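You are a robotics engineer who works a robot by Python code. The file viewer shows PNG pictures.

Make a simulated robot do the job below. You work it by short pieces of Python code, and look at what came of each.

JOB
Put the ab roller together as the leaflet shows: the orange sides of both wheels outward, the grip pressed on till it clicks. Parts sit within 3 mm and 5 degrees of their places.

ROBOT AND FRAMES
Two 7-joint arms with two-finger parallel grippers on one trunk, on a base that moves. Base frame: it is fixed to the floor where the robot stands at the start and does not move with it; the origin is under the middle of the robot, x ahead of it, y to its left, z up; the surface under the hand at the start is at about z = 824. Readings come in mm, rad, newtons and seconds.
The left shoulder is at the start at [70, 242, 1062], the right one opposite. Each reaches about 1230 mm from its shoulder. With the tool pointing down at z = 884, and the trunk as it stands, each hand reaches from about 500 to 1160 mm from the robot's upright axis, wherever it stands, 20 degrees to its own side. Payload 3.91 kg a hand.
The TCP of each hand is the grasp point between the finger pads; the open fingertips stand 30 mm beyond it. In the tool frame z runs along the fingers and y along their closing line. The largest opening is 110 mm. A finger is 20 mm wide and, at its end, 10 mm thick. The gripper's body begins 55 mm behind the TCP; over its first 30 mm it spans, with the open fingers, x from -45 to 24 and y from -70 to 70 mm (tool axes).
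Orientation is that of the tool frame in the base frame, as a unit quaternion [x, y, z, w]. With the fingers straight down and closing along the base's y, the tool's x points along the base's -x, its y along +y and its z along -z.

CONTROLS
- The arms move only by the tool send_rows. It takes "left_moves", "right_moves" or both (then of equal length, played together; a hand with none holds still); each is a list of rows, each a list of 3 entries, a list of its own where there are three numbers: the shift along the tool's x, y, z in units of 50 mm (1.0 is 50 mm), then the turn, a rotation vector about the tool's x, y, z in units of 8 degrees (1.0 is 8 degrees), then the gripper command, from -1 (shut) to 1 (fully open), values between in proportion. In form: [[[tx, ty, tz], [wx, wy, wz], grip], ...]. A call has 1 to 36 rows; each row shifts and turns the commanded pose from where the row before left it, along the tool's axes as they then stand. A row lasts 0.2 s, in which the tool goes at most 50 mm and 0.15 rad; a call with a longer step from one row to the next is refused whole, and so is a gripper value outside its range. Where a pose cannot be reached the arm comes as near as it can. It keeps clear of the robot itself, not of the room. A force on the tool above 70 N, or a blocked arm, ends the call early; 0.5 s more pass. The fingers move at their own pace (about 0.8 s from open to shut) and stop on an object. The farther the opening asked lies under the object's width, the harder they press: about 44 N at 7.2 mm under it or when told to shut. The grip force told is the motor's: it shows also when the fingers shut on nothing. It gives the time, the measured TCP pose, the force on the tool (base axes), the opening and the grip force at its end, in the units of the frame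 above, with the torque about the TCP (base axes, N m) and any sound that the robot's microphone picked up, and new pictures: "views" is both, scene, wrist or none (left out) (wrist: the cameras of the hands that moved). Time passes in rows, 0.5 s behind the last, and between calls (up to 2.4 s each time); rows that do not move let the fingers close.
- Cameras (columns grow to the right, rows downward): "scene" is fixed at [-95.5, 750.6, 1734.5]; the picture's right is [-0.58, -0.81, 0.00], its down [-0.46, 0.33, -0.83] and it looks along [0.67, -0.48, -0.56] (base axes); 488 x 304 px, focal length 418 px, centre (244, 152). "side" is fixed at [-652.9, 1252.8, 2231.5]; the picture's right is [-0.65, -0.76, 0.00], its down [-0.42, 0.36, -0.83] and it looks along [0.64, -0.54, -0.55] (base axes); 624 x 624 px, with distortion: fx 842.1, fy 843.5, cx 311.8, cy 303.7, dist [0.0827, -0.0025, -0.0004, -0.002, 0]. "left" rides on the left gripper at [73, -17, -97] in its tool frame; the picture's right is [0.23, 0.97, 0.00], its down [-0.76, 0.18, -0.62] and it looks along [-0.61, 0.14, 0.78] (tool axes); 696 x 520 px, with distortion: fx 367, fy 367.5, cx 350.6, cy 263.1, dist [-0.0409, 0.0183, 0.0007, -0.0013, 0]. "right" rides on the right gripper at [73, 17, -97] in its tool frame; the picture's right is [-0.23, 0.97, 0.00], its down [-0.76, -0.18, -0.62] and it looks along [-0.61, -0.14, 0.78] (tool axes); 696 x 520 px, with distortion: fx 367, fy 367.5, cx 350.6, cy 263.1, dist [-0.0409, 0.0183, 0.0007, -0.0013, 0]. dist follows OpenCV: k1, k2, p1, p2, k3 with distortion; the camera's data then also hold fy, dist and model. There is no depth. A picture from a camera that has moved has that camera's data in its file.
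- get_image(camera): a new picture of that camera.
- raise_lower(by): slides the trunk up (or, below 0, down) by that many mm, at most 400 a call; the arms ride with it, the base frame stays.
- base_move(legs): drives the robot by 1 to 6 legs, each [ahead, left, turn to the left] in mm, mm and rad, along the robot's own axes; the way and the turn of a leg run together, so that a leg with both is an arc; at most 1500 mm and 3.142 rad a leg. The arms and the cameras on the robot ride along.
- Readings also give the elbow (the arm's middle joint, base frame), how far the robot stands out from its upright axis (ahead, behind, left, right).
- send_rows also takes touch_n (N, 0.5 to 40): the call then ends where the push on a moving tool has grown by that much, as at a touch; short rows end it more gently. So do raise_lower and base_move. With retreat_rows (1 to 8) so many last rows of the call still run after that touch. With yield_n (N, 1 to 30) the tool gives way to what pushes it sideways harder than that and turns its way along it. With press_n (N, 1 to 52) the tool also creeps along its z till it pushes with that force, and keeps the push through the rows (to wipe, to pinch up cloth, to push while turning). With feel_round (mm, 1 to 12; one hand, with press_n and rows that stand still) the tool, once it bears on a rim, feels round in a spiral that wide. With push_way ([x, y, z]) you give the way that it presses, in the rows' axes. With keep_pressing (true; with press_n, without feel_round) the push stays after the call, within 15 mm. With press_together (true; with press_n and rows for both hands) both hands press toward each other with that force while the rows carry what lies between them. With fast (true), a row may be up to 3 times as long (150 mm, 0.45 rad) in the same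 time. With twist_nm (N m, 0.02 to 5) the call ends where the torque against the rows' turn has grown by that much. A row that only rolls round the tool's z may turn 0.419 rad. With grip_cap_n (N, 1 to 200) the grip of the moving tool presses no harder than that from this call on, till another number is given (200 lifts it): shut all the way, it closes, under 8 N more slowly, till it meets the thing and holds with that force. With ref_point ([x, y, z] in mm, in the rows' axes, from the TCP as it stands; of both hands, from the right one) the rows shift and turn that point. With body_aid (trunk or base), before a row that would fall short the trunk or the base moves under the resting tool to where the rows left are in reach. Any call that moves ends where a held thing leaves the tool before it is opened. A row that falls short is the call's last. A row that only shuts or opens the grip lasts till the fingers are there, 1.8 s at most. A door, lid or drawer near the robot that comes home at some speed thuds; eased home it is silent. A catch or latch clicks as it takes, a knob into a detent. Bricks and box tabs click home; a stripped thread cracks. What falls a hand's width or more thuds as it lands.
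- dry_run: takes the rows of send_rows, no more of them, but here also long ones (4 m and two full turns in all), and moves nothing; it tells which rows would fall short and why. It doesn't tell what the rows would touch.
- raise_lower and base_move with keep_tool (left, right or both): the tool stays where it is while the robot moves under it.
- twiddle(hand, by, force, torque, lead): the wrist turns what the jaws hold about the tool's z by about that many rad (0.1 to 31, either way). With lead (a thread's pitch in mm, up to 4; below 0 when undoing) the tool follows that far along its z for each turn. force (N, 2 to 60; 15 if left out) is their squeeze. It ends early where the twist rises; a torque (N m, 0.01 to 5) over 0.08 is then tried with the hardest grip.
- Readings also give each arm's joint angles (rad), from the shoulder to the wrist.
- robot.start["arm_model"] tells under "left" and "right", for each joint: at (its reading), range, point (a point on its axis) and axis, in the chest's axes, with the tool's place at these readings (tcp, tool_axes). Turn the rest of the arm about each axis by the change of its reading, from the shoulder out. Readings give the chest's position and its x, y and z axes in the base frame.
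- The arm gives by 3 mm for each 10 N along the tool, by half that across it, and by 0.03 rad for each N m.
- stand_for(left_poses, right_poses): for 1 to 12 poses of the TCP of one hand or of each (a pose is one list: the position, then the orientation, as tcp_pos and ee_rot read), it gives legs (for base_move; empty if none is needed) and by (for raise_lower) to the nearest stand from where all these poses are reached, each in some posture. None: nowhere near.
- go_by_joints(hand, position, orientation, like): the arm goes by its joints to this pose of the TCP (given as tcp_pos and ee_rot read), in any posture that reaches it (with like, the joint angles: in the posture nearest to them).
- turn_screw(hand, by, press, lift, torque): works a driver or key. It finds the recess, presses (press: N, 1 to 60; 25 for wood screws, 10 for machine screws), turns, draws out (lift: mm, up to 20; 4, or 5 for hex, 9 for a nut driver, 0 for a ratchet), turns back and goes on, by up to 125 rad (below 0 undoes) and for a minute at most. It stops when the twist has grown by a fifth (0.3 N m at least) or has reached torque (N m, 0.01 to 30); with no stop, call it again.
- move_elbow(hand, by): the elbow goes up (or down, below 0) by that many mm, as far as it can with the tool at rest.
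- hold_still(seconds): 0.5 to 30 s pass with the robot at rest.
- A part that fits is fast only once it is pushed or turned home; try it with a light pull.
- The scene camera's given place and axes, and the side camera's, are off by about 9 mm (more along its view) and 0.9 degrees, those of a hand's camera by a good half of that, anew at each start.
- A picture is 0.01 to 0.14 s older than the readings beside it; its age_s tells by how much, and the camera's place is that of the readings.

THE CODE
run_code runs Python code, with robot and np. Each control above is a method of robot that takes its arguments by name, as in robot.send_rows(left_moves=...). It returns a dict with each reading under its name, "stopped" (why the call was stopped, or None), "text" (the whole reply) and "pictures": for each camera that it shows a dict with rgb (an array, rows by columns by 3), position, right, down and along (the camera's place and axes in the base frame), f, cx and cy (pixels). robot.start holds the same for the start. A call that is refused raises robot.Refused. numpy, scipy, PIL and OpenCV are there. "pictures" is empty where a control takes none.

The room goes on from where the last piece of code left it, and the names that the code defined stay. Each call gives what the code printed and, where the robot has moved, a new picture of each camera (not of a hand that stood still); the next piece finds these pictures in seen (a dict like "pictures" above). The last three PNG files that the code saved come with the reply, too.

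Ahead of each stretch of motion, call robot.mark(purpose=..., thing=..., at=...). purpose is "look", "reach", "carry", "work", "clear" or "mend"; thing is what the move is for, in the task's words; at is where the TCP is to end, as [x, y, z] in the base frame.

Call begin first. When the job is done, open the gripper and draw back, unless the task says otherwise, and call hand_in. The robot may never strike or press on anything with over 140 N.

Request:
begin()

```text
The code runs in /workdir/runs/start0.
time: 0.0
left_tcp_pos: [729.5, 486.5, 1166.4]
left_ee_rot: [0.0, 1.0, 0.0, 0.0]
left_ft_force: [0.3, -0.2, -0.4]
left_torque: [-0.03, -0.01, 0.02]
left_gripper_width: 110.0
left_grasp_force: 0.1
left_joint angles: [1.827, 1.11, -1.337, 1.667, 1.737, -2.011, 0.607]
left_elbow: [330.2, 711.8, 1138.7]
right_tcp_pos: [682.6, -40.2, 1166.0]
right_ee_rot: [0.0, 1.0, -0.001, -0.002]
right_ft_force: [0.2, 0.8, -0.1]
right_torque: [0.0, 0.0, -0.04]
right_gripper_width: 109.9
right_grasp_force: 0.1
right_joint angles: [1.693, 0.506, -1.141, 1.817, -1.337, 2.009, -1.758]
right_elbow: [553.6, -476.2, 1138.4]
trunk travel left (down, up): [-507.0, 433.0]
robot x, y, heading: [0.6, 1.3, 0.001]
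stands out: [798.0, 270.0, 800.0, 563.0]
chest position: [9.9, 1.2, 1065.2]
chest axes: [[1.0, 0.0, -0.0086], [0.0, 1.0, -0.0018], [0.0086, 0.0018, 1.0]]
at 0 s; pictures: scene, right, left, side
```

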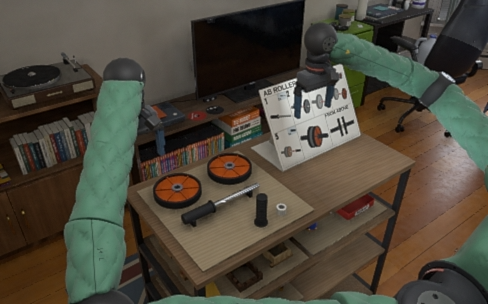

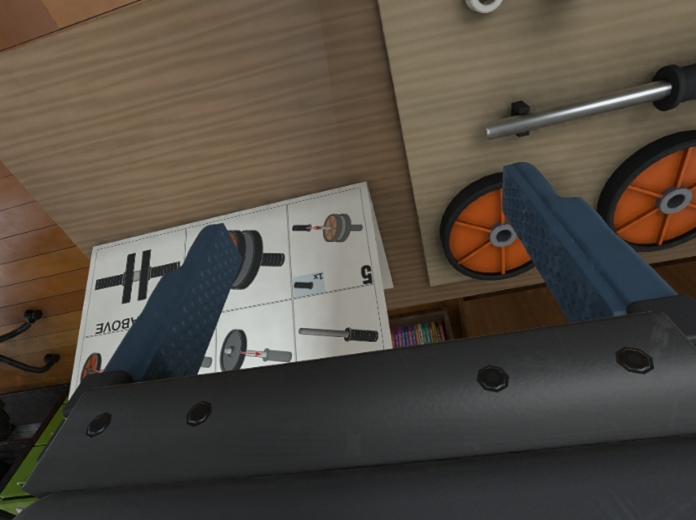

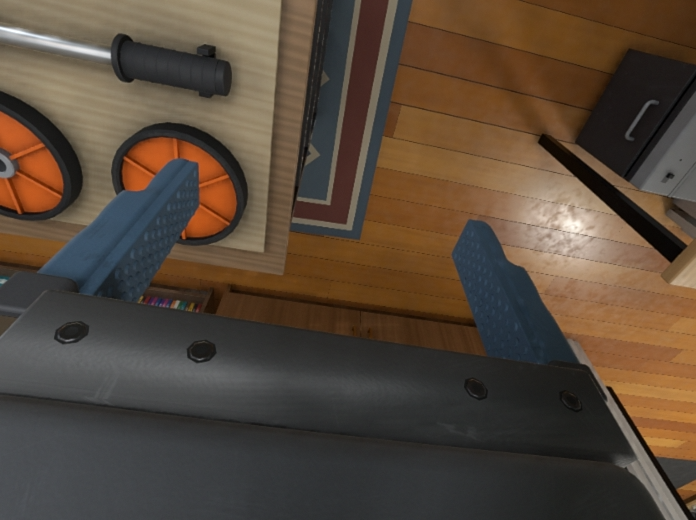

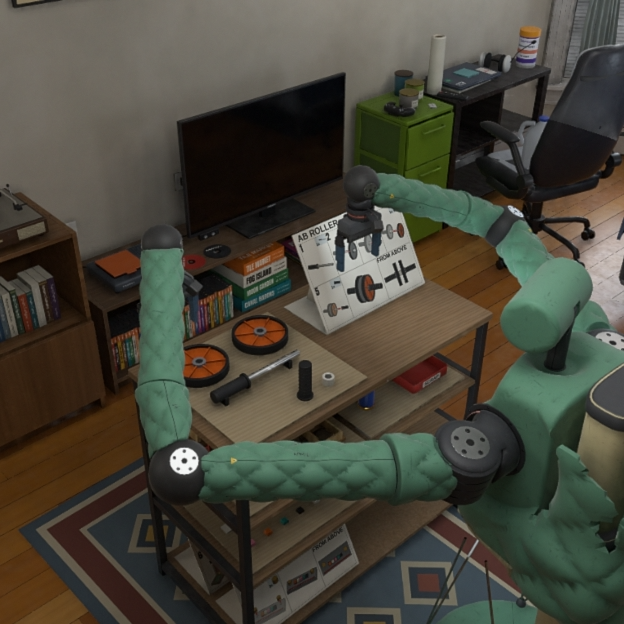

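```python
from PIL import Image
import cv2, os
print(os.getcwd(), os.listdir('.'))
S=robot.start
print(S.keys())
for k,v in S['pictures'].items():
    print(k,{a:(b if a!='rgb' else b.shape) for a,b in v.items()})
print(S['arm_model'])
def crop(p,box,s,name,rot=0):
    im=Image.fromarray(p['rgb'] if isinstance(p,dict) else p).crop(box)
    im=im.resize((int(im.width*s),int(im.height*s)),Image.LANCZOS)
    if rot: im=im.rotate(rot,expand=True)
    im.save(name)
P=S['pictures']
crop(P['side'],(280,190,440,345),7,'a.png')
crop(P['scene'],(245,55,375,180),8,'b.png')
crop(P['right'],(60,170,400,400),3.5,'c.png',180)
```

```text
/workdir/runs/start0 ['now.json', '.link', '.new', '.mark', '.shown', 'printed.txt', 'pics']
dict_keys(['stopped', 'text', 'time', 'left_tcp_pos', 'left_ee_rot', 'left_ft_force', 'left_torque', 'left_gripper_width', 'left_grasp_force', 'left_joint angles', 'left_elbow', 'right_tcp_pos', 'right_ee_rot', 'right_ft_force', 'right_torque', 'right_gripper_width', 'right_grasp_force', 'right_joint angles', 'right_elbow', 'trunk travel left (down, up)', 'robot x, y, heading', 'stands out', 'chest position', 'chest axes', 'pictures', 'arm_model'])
scene {'position': array([ -95.5,  750.6, 1734.5]), 'right': array([-0.582 , -0.8132,  0.    ]), 'down': array([-0.4582,  0.3279, -0.8262]), 'along': array([ 0.6718, -0.4808, -0.5635]), 'f': 417.6, 'cx': 244.0, 'cy': 152.0, 'age_s': 0.132, 'rgb': (304, 488, 3)}
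right {'position': array([ 607.5,  -22.6, 1263.5]), 'right': array([ 2.272e-01,  9.738e-01, -7.000e-04]), 'down': array([ 0.7633, -0.1776,  0.621 ]), 'along': array([ 0.6047, -0.1417, -0.7837]), 'f': 367.0, 'cx': 350.6, 'cy': 263.1, 'fy': 367.5, 'dist': array([-0.0409,  0.0183,  0.0007, -0.0013,  0.    ]), 'model': 'radial', 'age_s': 0.118, 'rgb': (520, 696, 3)}
left {'position': array([ 656.4,  469.3, 1262.3]), 'right': array([-2.272e-01,  9.738e-01,  1.000e-04]), 'down': array([0.7628, 0.178 , 0.6217]), 'along': array([ 0.6054,  0.1413, -0.7833]), 'f': 367.0, 'cx': 350.6, 'cy': 263.1, 'fy': 367.5, 'dist': array([-0.0409,  0.0183,  0.0007, -0.0013,  0.    ]), 'model': 'radial', 'age_s': 0.122, 'rgb': (520, 696, 3)}
side {'position': array([-652.9, 1252.8, 2231.5]), 'right': array([-0.645 , -0.7642,  0.    ]), 'down': array([-0.4229,  0.3569, -0.8329]), 'along': array([ 0.6365, -0.5372, -0.5534]), 'f': 842.1, 'cx': 311.8, 'cy': 303.7, 'fy': 843.5, 'dist': array([ 0.0827, -0.0025, -0.0004, -0.002 ,  0.    ]), 'model': 'radial', 'age_s': 0.129, 'rgb': (624, 624, 3)}
{'left': {'at': [1.82666, 1.11055, -1.33762, 1.66714, 1.73748, -2.01114, 0.60737], 'range': [[-1.15192, 2.96706], [-0.40143, 2.56563], [-2.56563, 2.56563], [0.03491, 2.51327], [-2.86234, 2.86234], [-2.00713, 2.00713], [-3.00197, 3.00197]], 'point': [[60.9, 154.0, -2.5], [60.9, 240.6, -2.4], [130.5, 386.0, 16.7], [321.7, 709.0, 78.0], [457.9, 658.0, 153.7], [707.9, 482.5, 301.9], [708.7, 482.6, 246.9]], 'axis': [[0.0, -1.0, -0.0018], [-0.2614, -0.0017, 0.9652], [-0.4287, -0.8958, -0.1177], [0.4541, -0.1011, -0.8852], [-0.7362, 0.517, -0.4367], [-0.5702, -0.8215, -0.0113], [-0.016, -0.0027, 0.9999]], 'slides': [False, False, False, False, False, False, False], 'tcp': [710.9, 483.0, 111.9], 'tool_axes': [[-0.9999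, -0.0006, -0.016], [-0.0006, 1.0, 0.0027], [0.016, 0.0027, -0.9999]]}, 'right': {'at': [1.69279, 0.50702, -1.14197, 1.81741, -1.33657, 2.00922, -1.75685], 'range': [[-1.15192, 2.96706], [-0.40143, 2.56563], [-2.56563, 2.56563], [0.03491, 2.51327], [-2.86234, 2.86234], [-2.00713, 2.00713], [-3.00197, 3.00197]], 'point': [[60.9, -157.7, -3.1], [60.9, -244.4, -3.2], [201.5, -323.2, 15.1], [543.9, -477.6, 75.4], [604.2, -345.9, 152.3], [658.7, -44.2, 298.0], [659.6, -44.0, 243.0]], 'axis': [[0.0, -1.0, -0.0018], [0.1303, 0.0018, -0.9915], [0.8668, -0.4857, 0.113], [-0.3186, -0.365, 0.8748], [0.1605, 0.8888, 0.4293], [-0.9826, 0.1849, -0.0154], [0.0162, 0.0024, -0.9999]], 'slides': [False, False, False, False, False, False, False], 'tcp': [661.8, -43.7, 108.0], 'tool_axes': [[-0.9999, 0.0, -0.0162], [0.0, 1.0, 0.0024], [0.0162, 0.0024, -0.9999]]}}
at 0 s; pictures: a.png, b.png, c.png
```

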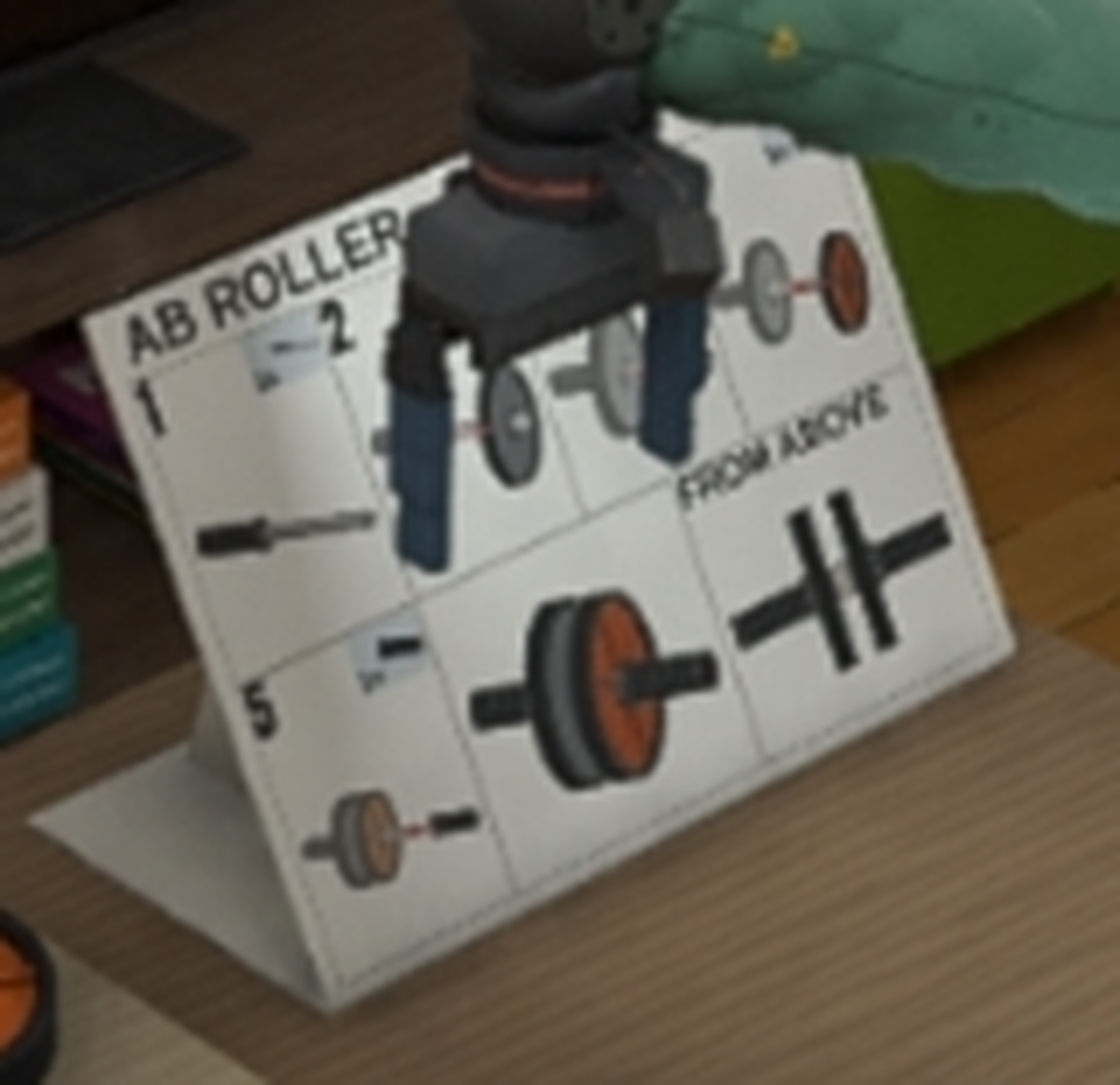

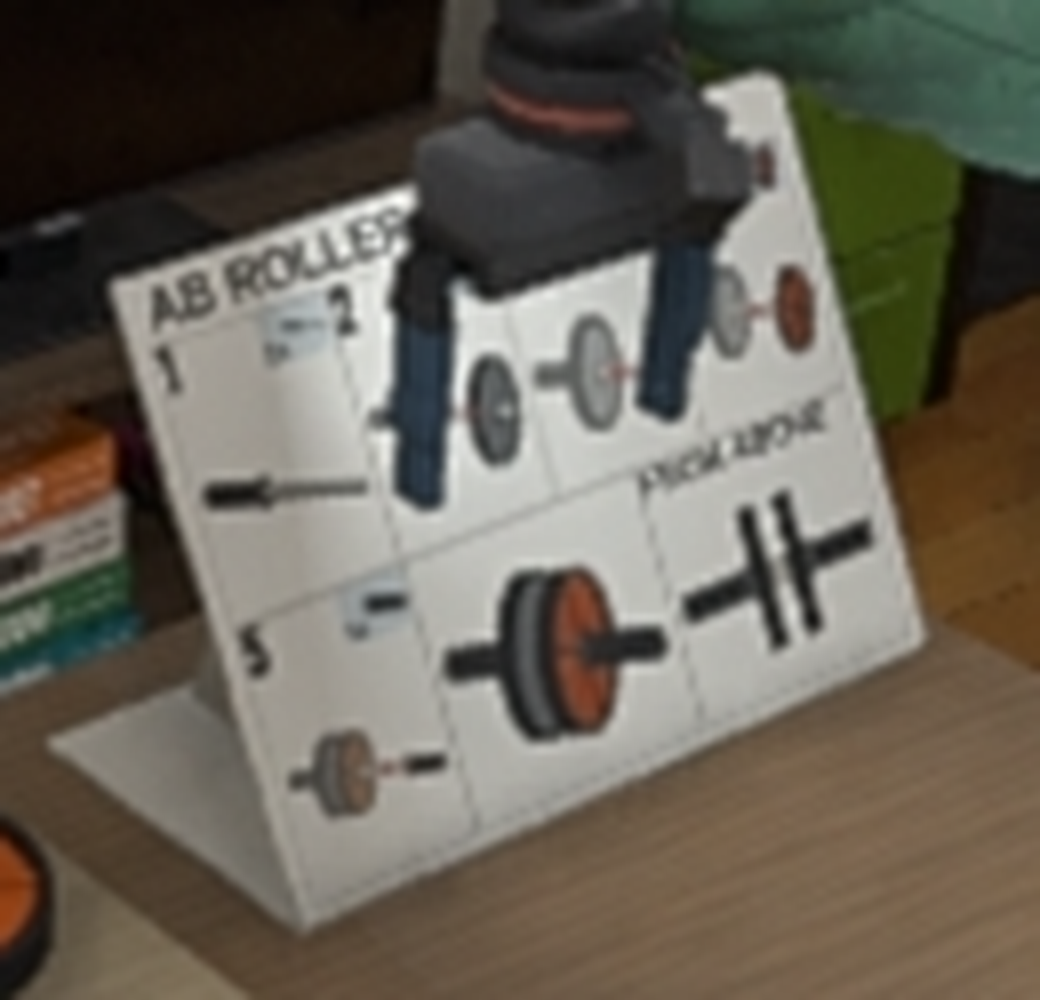

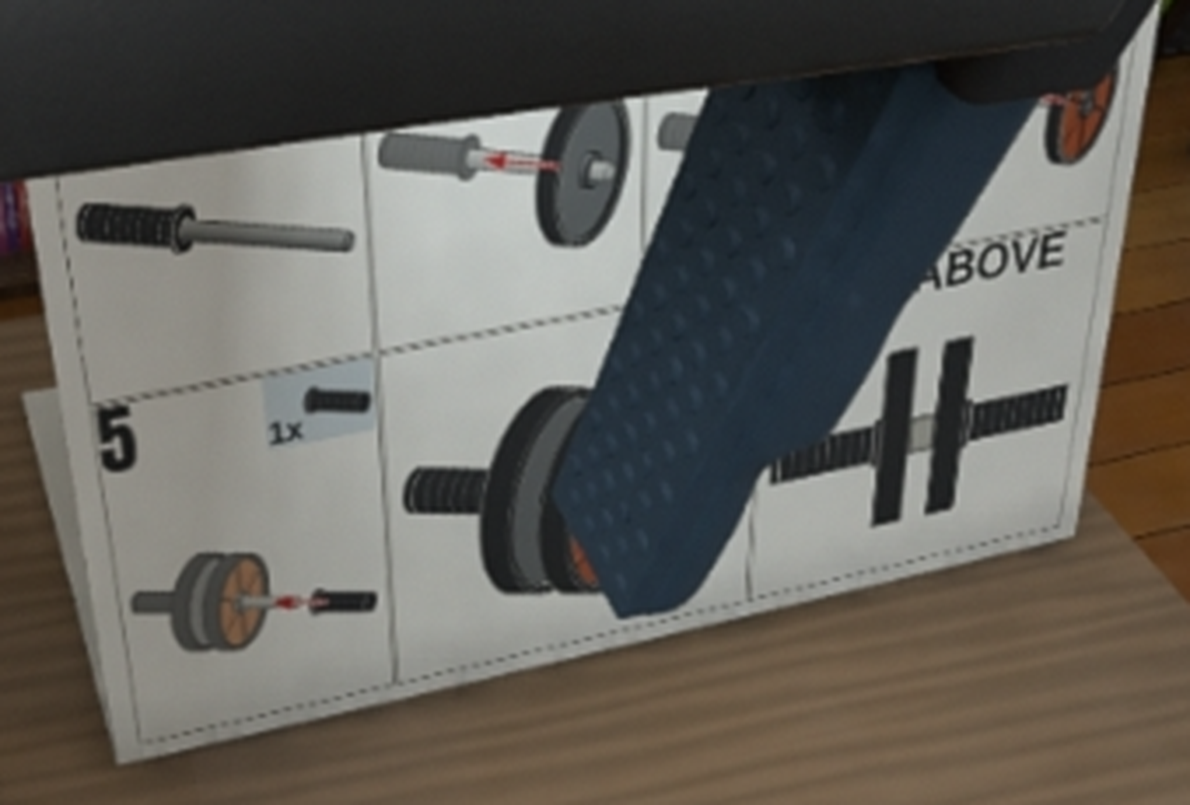

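```python
crop(P['side'],(170,295,380,445),6,'a.png')
crop(P['scene'],(135,140,325,280),6,'b.png')
crop(P['right'],(400,0,696,300),4,'c.png')
```

```text
at 0 s; pictures: a.png, b.png, c.png
```

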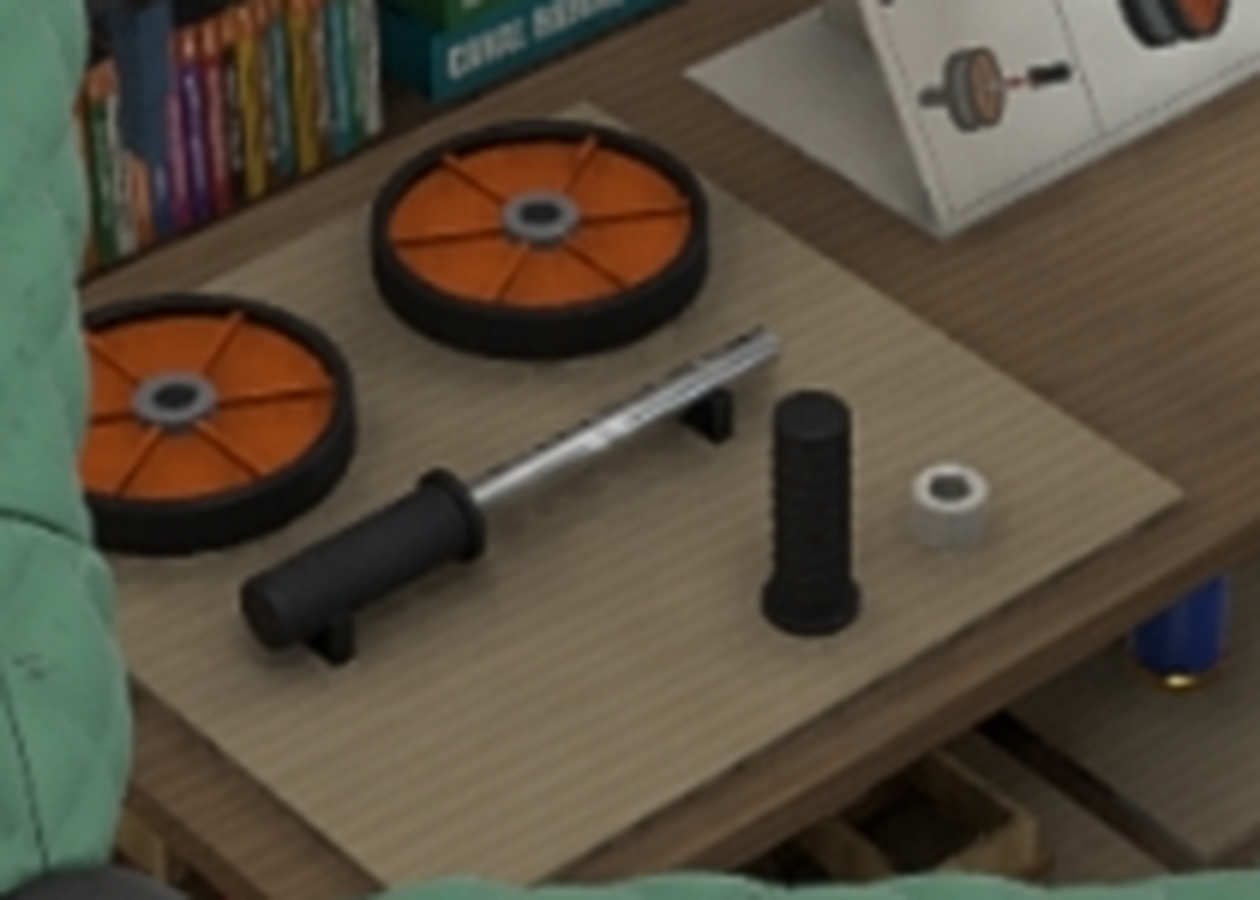

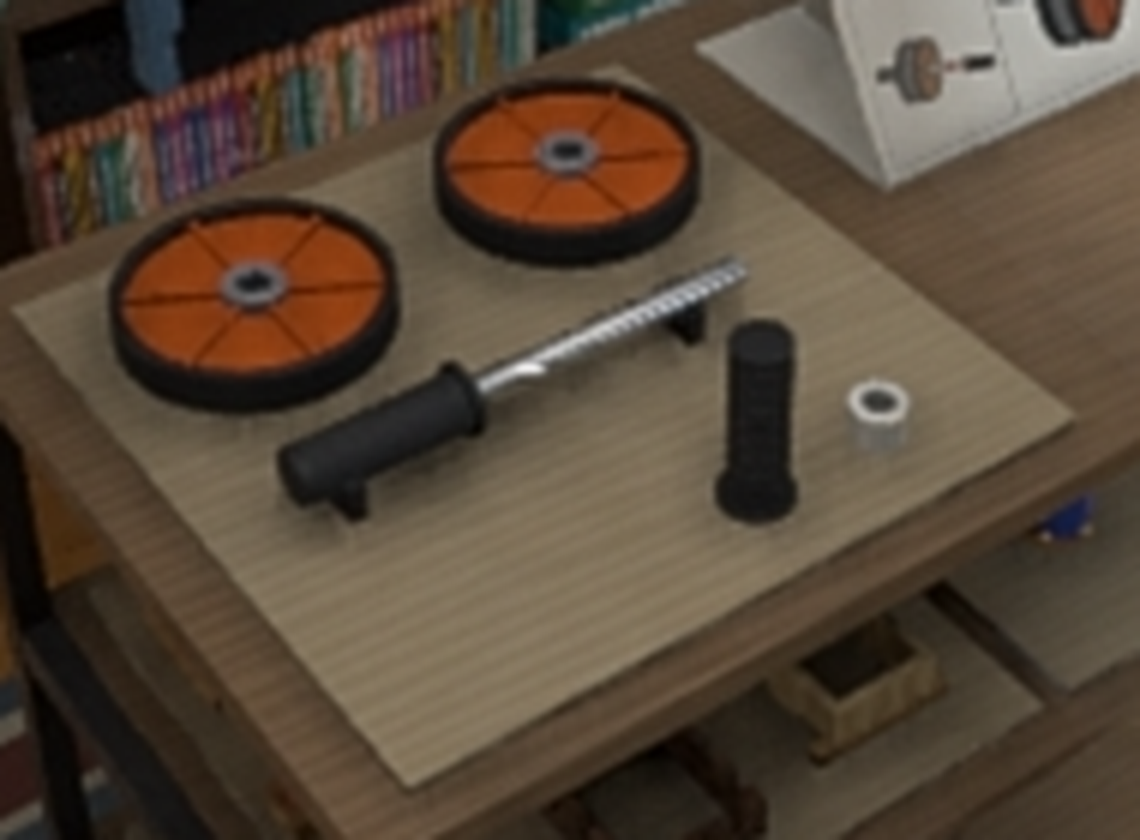

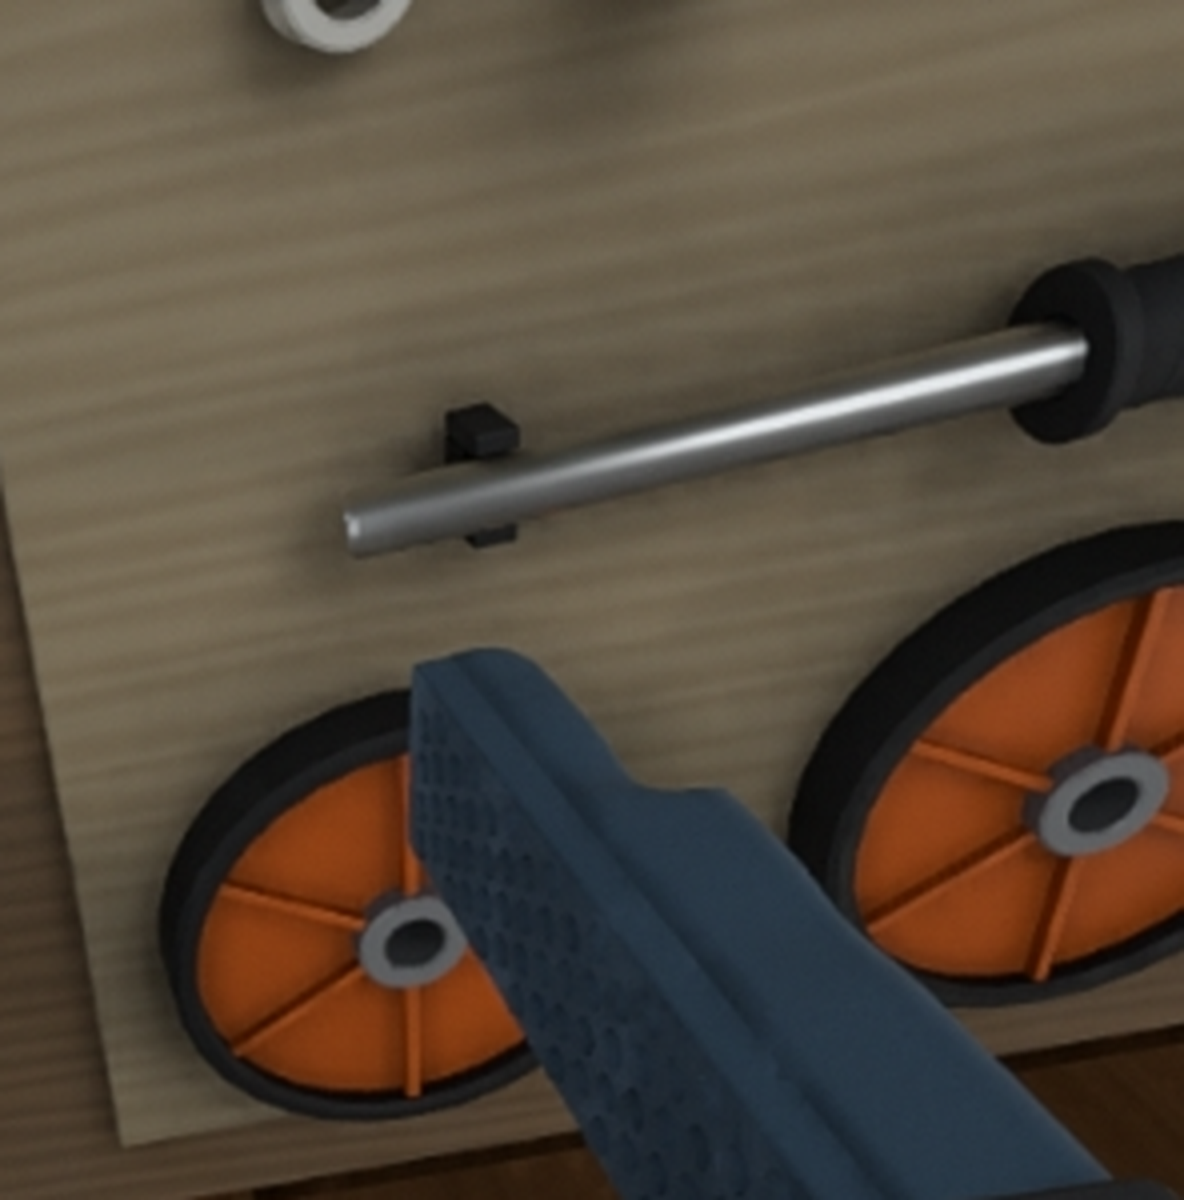

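```python
crop(P['left'],(0,0,330,300),4,'c.png')
from scipy.spatial.transform import Rotation as Rot, Slerp
from scipy.optimize import least_squares
np.set_printoptions(precision=2,suppress=True,linewidth=160)
def Kof(p):
    return np.array([[p['f'],0,p['cx']],[0,p.get('fy',p['f']),p['cy']],[0,0,1.]]), np.array(p.get('dist',np.zeros(5)),float)
def camR(p):
    M=np.array([p['right'],p['down'],p['along']],float).T
    u,s,vt=np.linalg.svd(M); return u@vt
def ray(p,uv):
    K,d=Kof(p)
    x=cv2.undistortPoints(np.array([[uv]],float),K,d)[0,0]
    v=camR(p)@np.array([x[0],x[1],1.]); return np.array(p['position'],float),v/np.linalg.norm(v)
def onz(p,uv,z):
    o,v=ray(p,uv); return o+v*(z-o[2])/v[2]
def proj(p,X):
    K,d=Kof(p); X=np.atleast_2d(np.array(X,float))
    Xc=(X-p['position'])@camR(p)
    return cv2.projectPoints(Xc,np.zeros(3),np.zeros(3),K,d)[0][:,0]
def tri(obs):
    A=np.zeros((3,3));b=np.zeros(3)
    for p,uv in obs:
        o,v=ray(p,uv);M=np.eye(3)-np.outer(v,v);A+=M;b+=M@o
    X=np.linalg.solve(A,b)
    return X,[proj(p,X)[0]-uv for p,uv in obs]
sd=lambda x,y:(170+x/6,295+y/6)
sc=lambda x,y:(135+x/6,140+y/6)
rt=lambda x,y:(400+x/4,y/4)
print('hubR',tri([(P['side'],sd(541,214)),(P['scene'],sc(567,150)),(P['right'],rt(415,943))]))
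print('hubL',tri([(P['side'],sd(174,396)),(P['scene'],sc(254,282)),(P['right'],rt(1103,804))]))
print('tip',tri([(P['side'],sd(772,341)),(P['scene'],sc(745,267)),(P['right'],rt(350,534))]))
print('matcorner far right',tri([(P['side'],sd(583,102)),(P['scene'],sc(617,65)),(P['right'],rt(121,1146))]))
print('spacer',tri([(P['side'],sd(950,487)),(P['scene'],sc(878,401)),(P['right'],rt(343,-14))]))
for n,a,b in [('near right',(1183,492),(1075,414)),('gripbase',(811,605),(756,495))]:
    print(n,onz(P['side'],sd(*a),826),onz(P['scene'],sc(*b),826))
print(onz(P['scene'],sc(410,785),826),onz(P['scene'],sc(12,308),826))
```

```text
hubR (array([910.88, 109.86, 864.08]), [array([ 3.49, -2.12]), array([-3.81,  0.55]), array([-2.17, -3.15])])
hubL (array([905.73, 318.6 , 864.82]), [array([ 3.48, -2.56]), array([-3.85,  0.97]), array([-2.96, -2.69])])
tip (array([767.89,  88.92, 861.09]), [array([ 3.2 , -1.98]), array([-4.48,  0.23]), array([-4.04, -5.3 ])])
matcorner far right (array([1007.2 ,    9.51,  832.94]), [array([ 3.96, -1.87]), array([-4.01,  0.27]), array([-1.68, -2.97])])
spacer (array([644.24,  92.02, 852.34]), [array([ 2.66, -1.59]), array([-3.87,  0.56]), array([-3.93, -4.5 ])])
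near right [599.08   2.93 826.  ] [591.68 -18.81 826.  ]
gripbase [645.98 178.93 826.  ] [642.19 157.94 826.  ]
[584.95 399.84 826.  ] [1006.39  408.38  826.  ]
at 0 s; pictures: c.png
```

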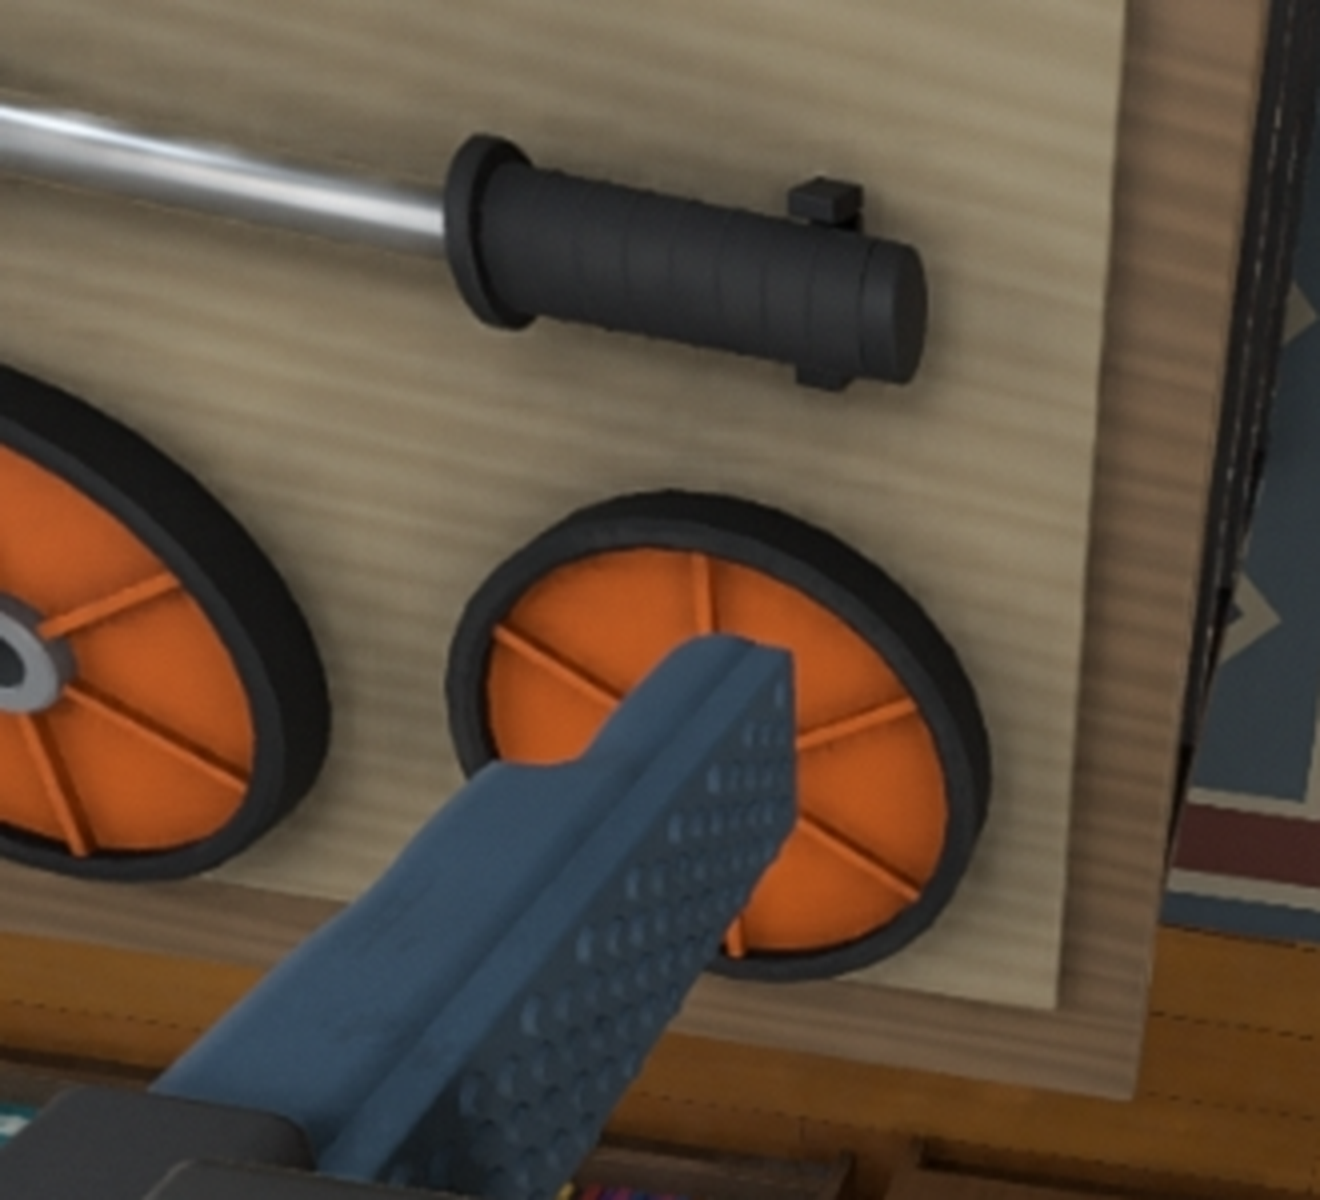

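```python
import time
def avgimg(cam,n=6):
    acc=[]
    for i in range(n):
        r=robot.get_image(camera=cam); p=r['pictures'][cam]; acc.append(p['rgb'].astype(float))
    q=dict(p); q['rgb']=np.clip(np.mean(acc,0)+0.5,0,255).astype(np.uint8); q['flt']=np.mean(acc,0); q['cam']=cam
    return q,r
t=time.time()
I0={}
for c in ['left','right','scene','side']:
    I0[c],r=avgimg(c,4)
print(time.time()-t, r.keys(), r['text'])
def T_of(r,h): return np.array(r[h+'_tcp_pos'],float),Rot.from_quat(r[h+'_ee_rot'])
for h in ['left','right']:
    p,R=T_of(S,h)
    pts=[[x,y,30] for y in(-55,55) for x in (10,-10)]
    print(h,proj(I0[h],p+R.apply(pts)))
    print(R.inv().apply(I0[h]['position']-p), (R.inv().as_matrix()@camR(I0[h])).round(4).tolist())
from PIL import ImageDraw
def zoom(p,box,s,name=None,pts=None,gamma=1.0,grid=True,lines=None):
    a=p['flt'] if 'flt' in p else p['rgb'].astype(float)
    a=(255*(np.clip(a,0,255)/255)**gamma).astype(np.uint8)
    im=Image.fromarray(a).crop(box); im=im.resize((int(im.width*s),int(im.height*s)),Image.BICUBIC)
    d=ImageDraw.Draw(im)
    f=lambda u,v:((u-box[0]+0.5)*s,(v-box[1]+0.5)*s)
    if grid:
        st=10 if s>=5 else 20
        for u in range((box[0]//st+1)*st,box[2],st):
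            x=f(u,0)[0]; d.line([x,0,x,8],fill='yellow'); d.text((x+2,8),str(u),fill='yellow')
        for v in range((box[1]//st+1)*st,box[3],st):
            y=f(0,v)[1]; d.line([0,y,8,y],fill='yellow'); d.text((10,y-5),str(v),fill='yellow')
    if pts is not None:
        for u,v in pts:
            x,y=f(u,v); d.ellipse([x-1.2,y-1.2,x+1.2,y+1.2],fill=(0,255,0))
    if name: im.save(name)
    return im
def sheet(ims,name,cols=2):
    w=max(i.width for i in ims);h=max(i.height for i in ims)
    rows=(len(ims)+cols-1)//cols
    o=Image.new('RGB',(w*cols,h*rows))
    for k,i in enumerate(ims): o.paste(i,((k%cols)*w,(k//cols)*h))
    o.save(name)
sheet([zoom(I0['left'],(150,145,230,225),8,gamma=.7),zoom(I0['left'],(430,205,510,285),8,gamma=.7),zoom(I0['right'],(180,210,260,290),8,gamma=.7),zoom(I0['right'],(475,150,555,230),8,gamma=.7)],'a.png')
```

```text
10.552403211593628 dict_keys(['stopped', 'text', 'taken', 'pictures']) taken
left [[208.8  160.93]
 [208.96 208.16]
 [489.22 220.24]
 [468.56 258.46]]
[ 73.1 -17.2 -95.9] [[0.2272, -0.7628, -0.6054], [0.9738, 0.178, 0.1413], [-0.0001, -0.6217, 0.7833]]
right [[213.89 222.55]
 [234.25 260.02]
 [489.47 164.64]
 [489.51 210.62]]
[ 75.49  17.41 -97.23] [[-0.2272, -0.7609, -0.6078], [0.9738, -0.1789, -0.1401], [-0.0021, -0.6238, 0.7816]]
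at 0 s; pictures: a.png
```

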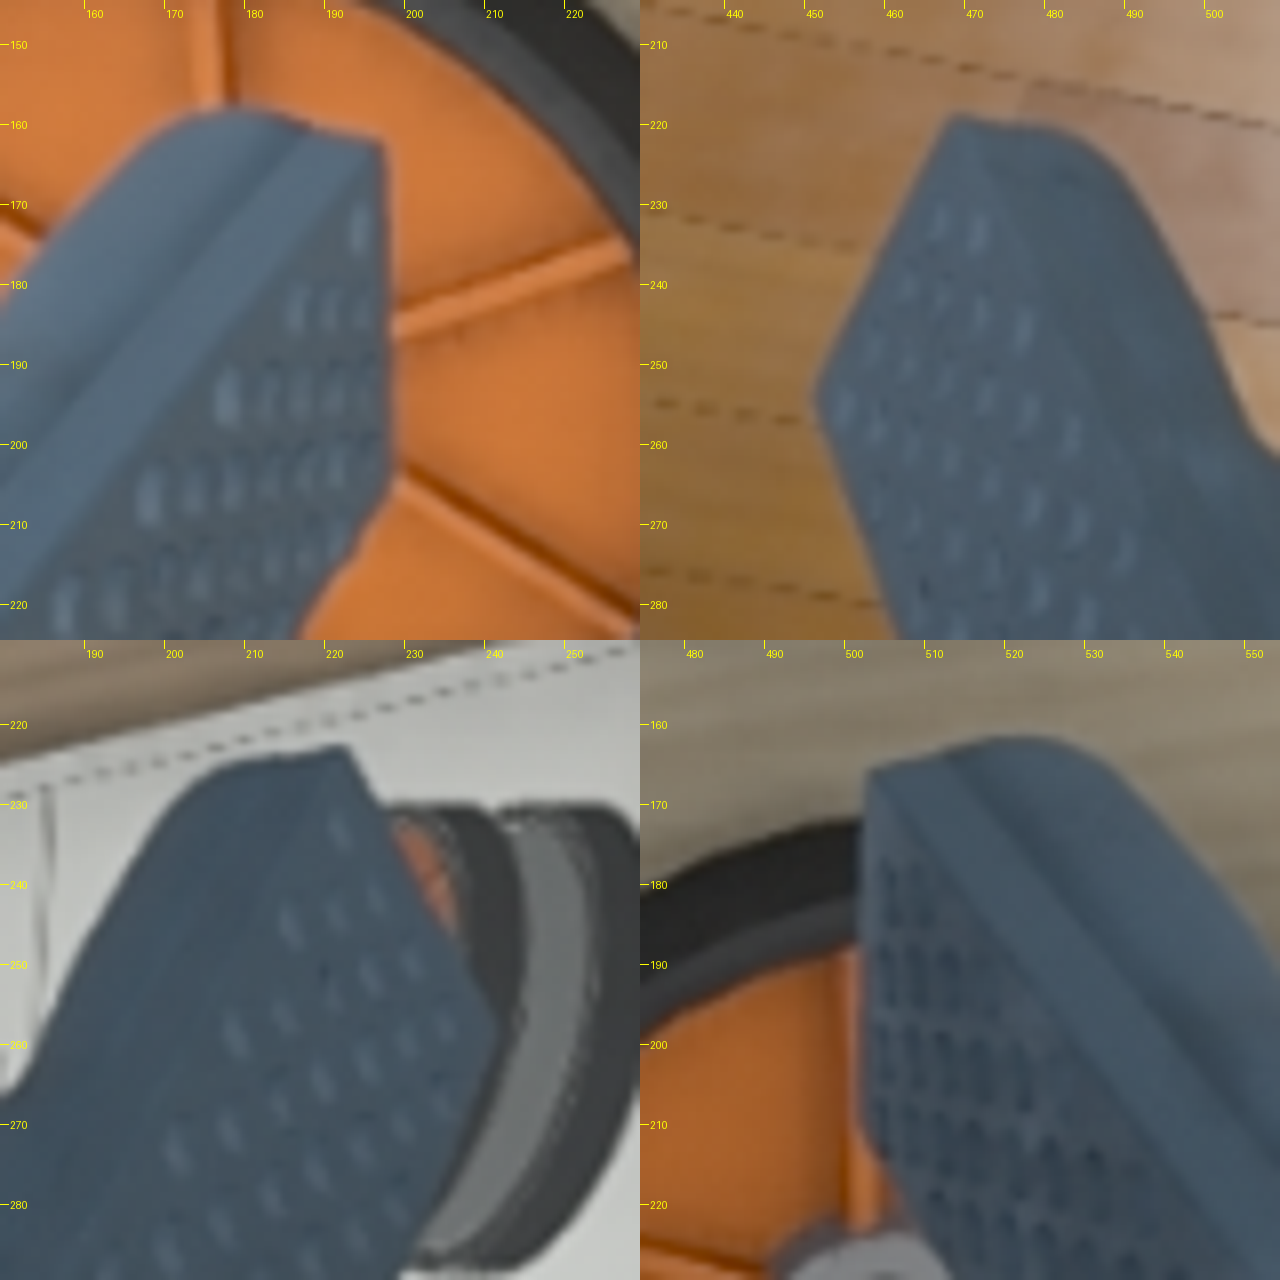

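```python
zoom(I0['right'],(590,125,696,260),9,'a.png',gamma=.6)
zoom(I0['left'],(0,85,100,230),8,'b.png',gamma=.6)
zoom(I0['right'],(420,165,545,295),9,'c.png',gamma=.6)
```

```text
at 0 s; pictures: a.png, b.png, c.png
```

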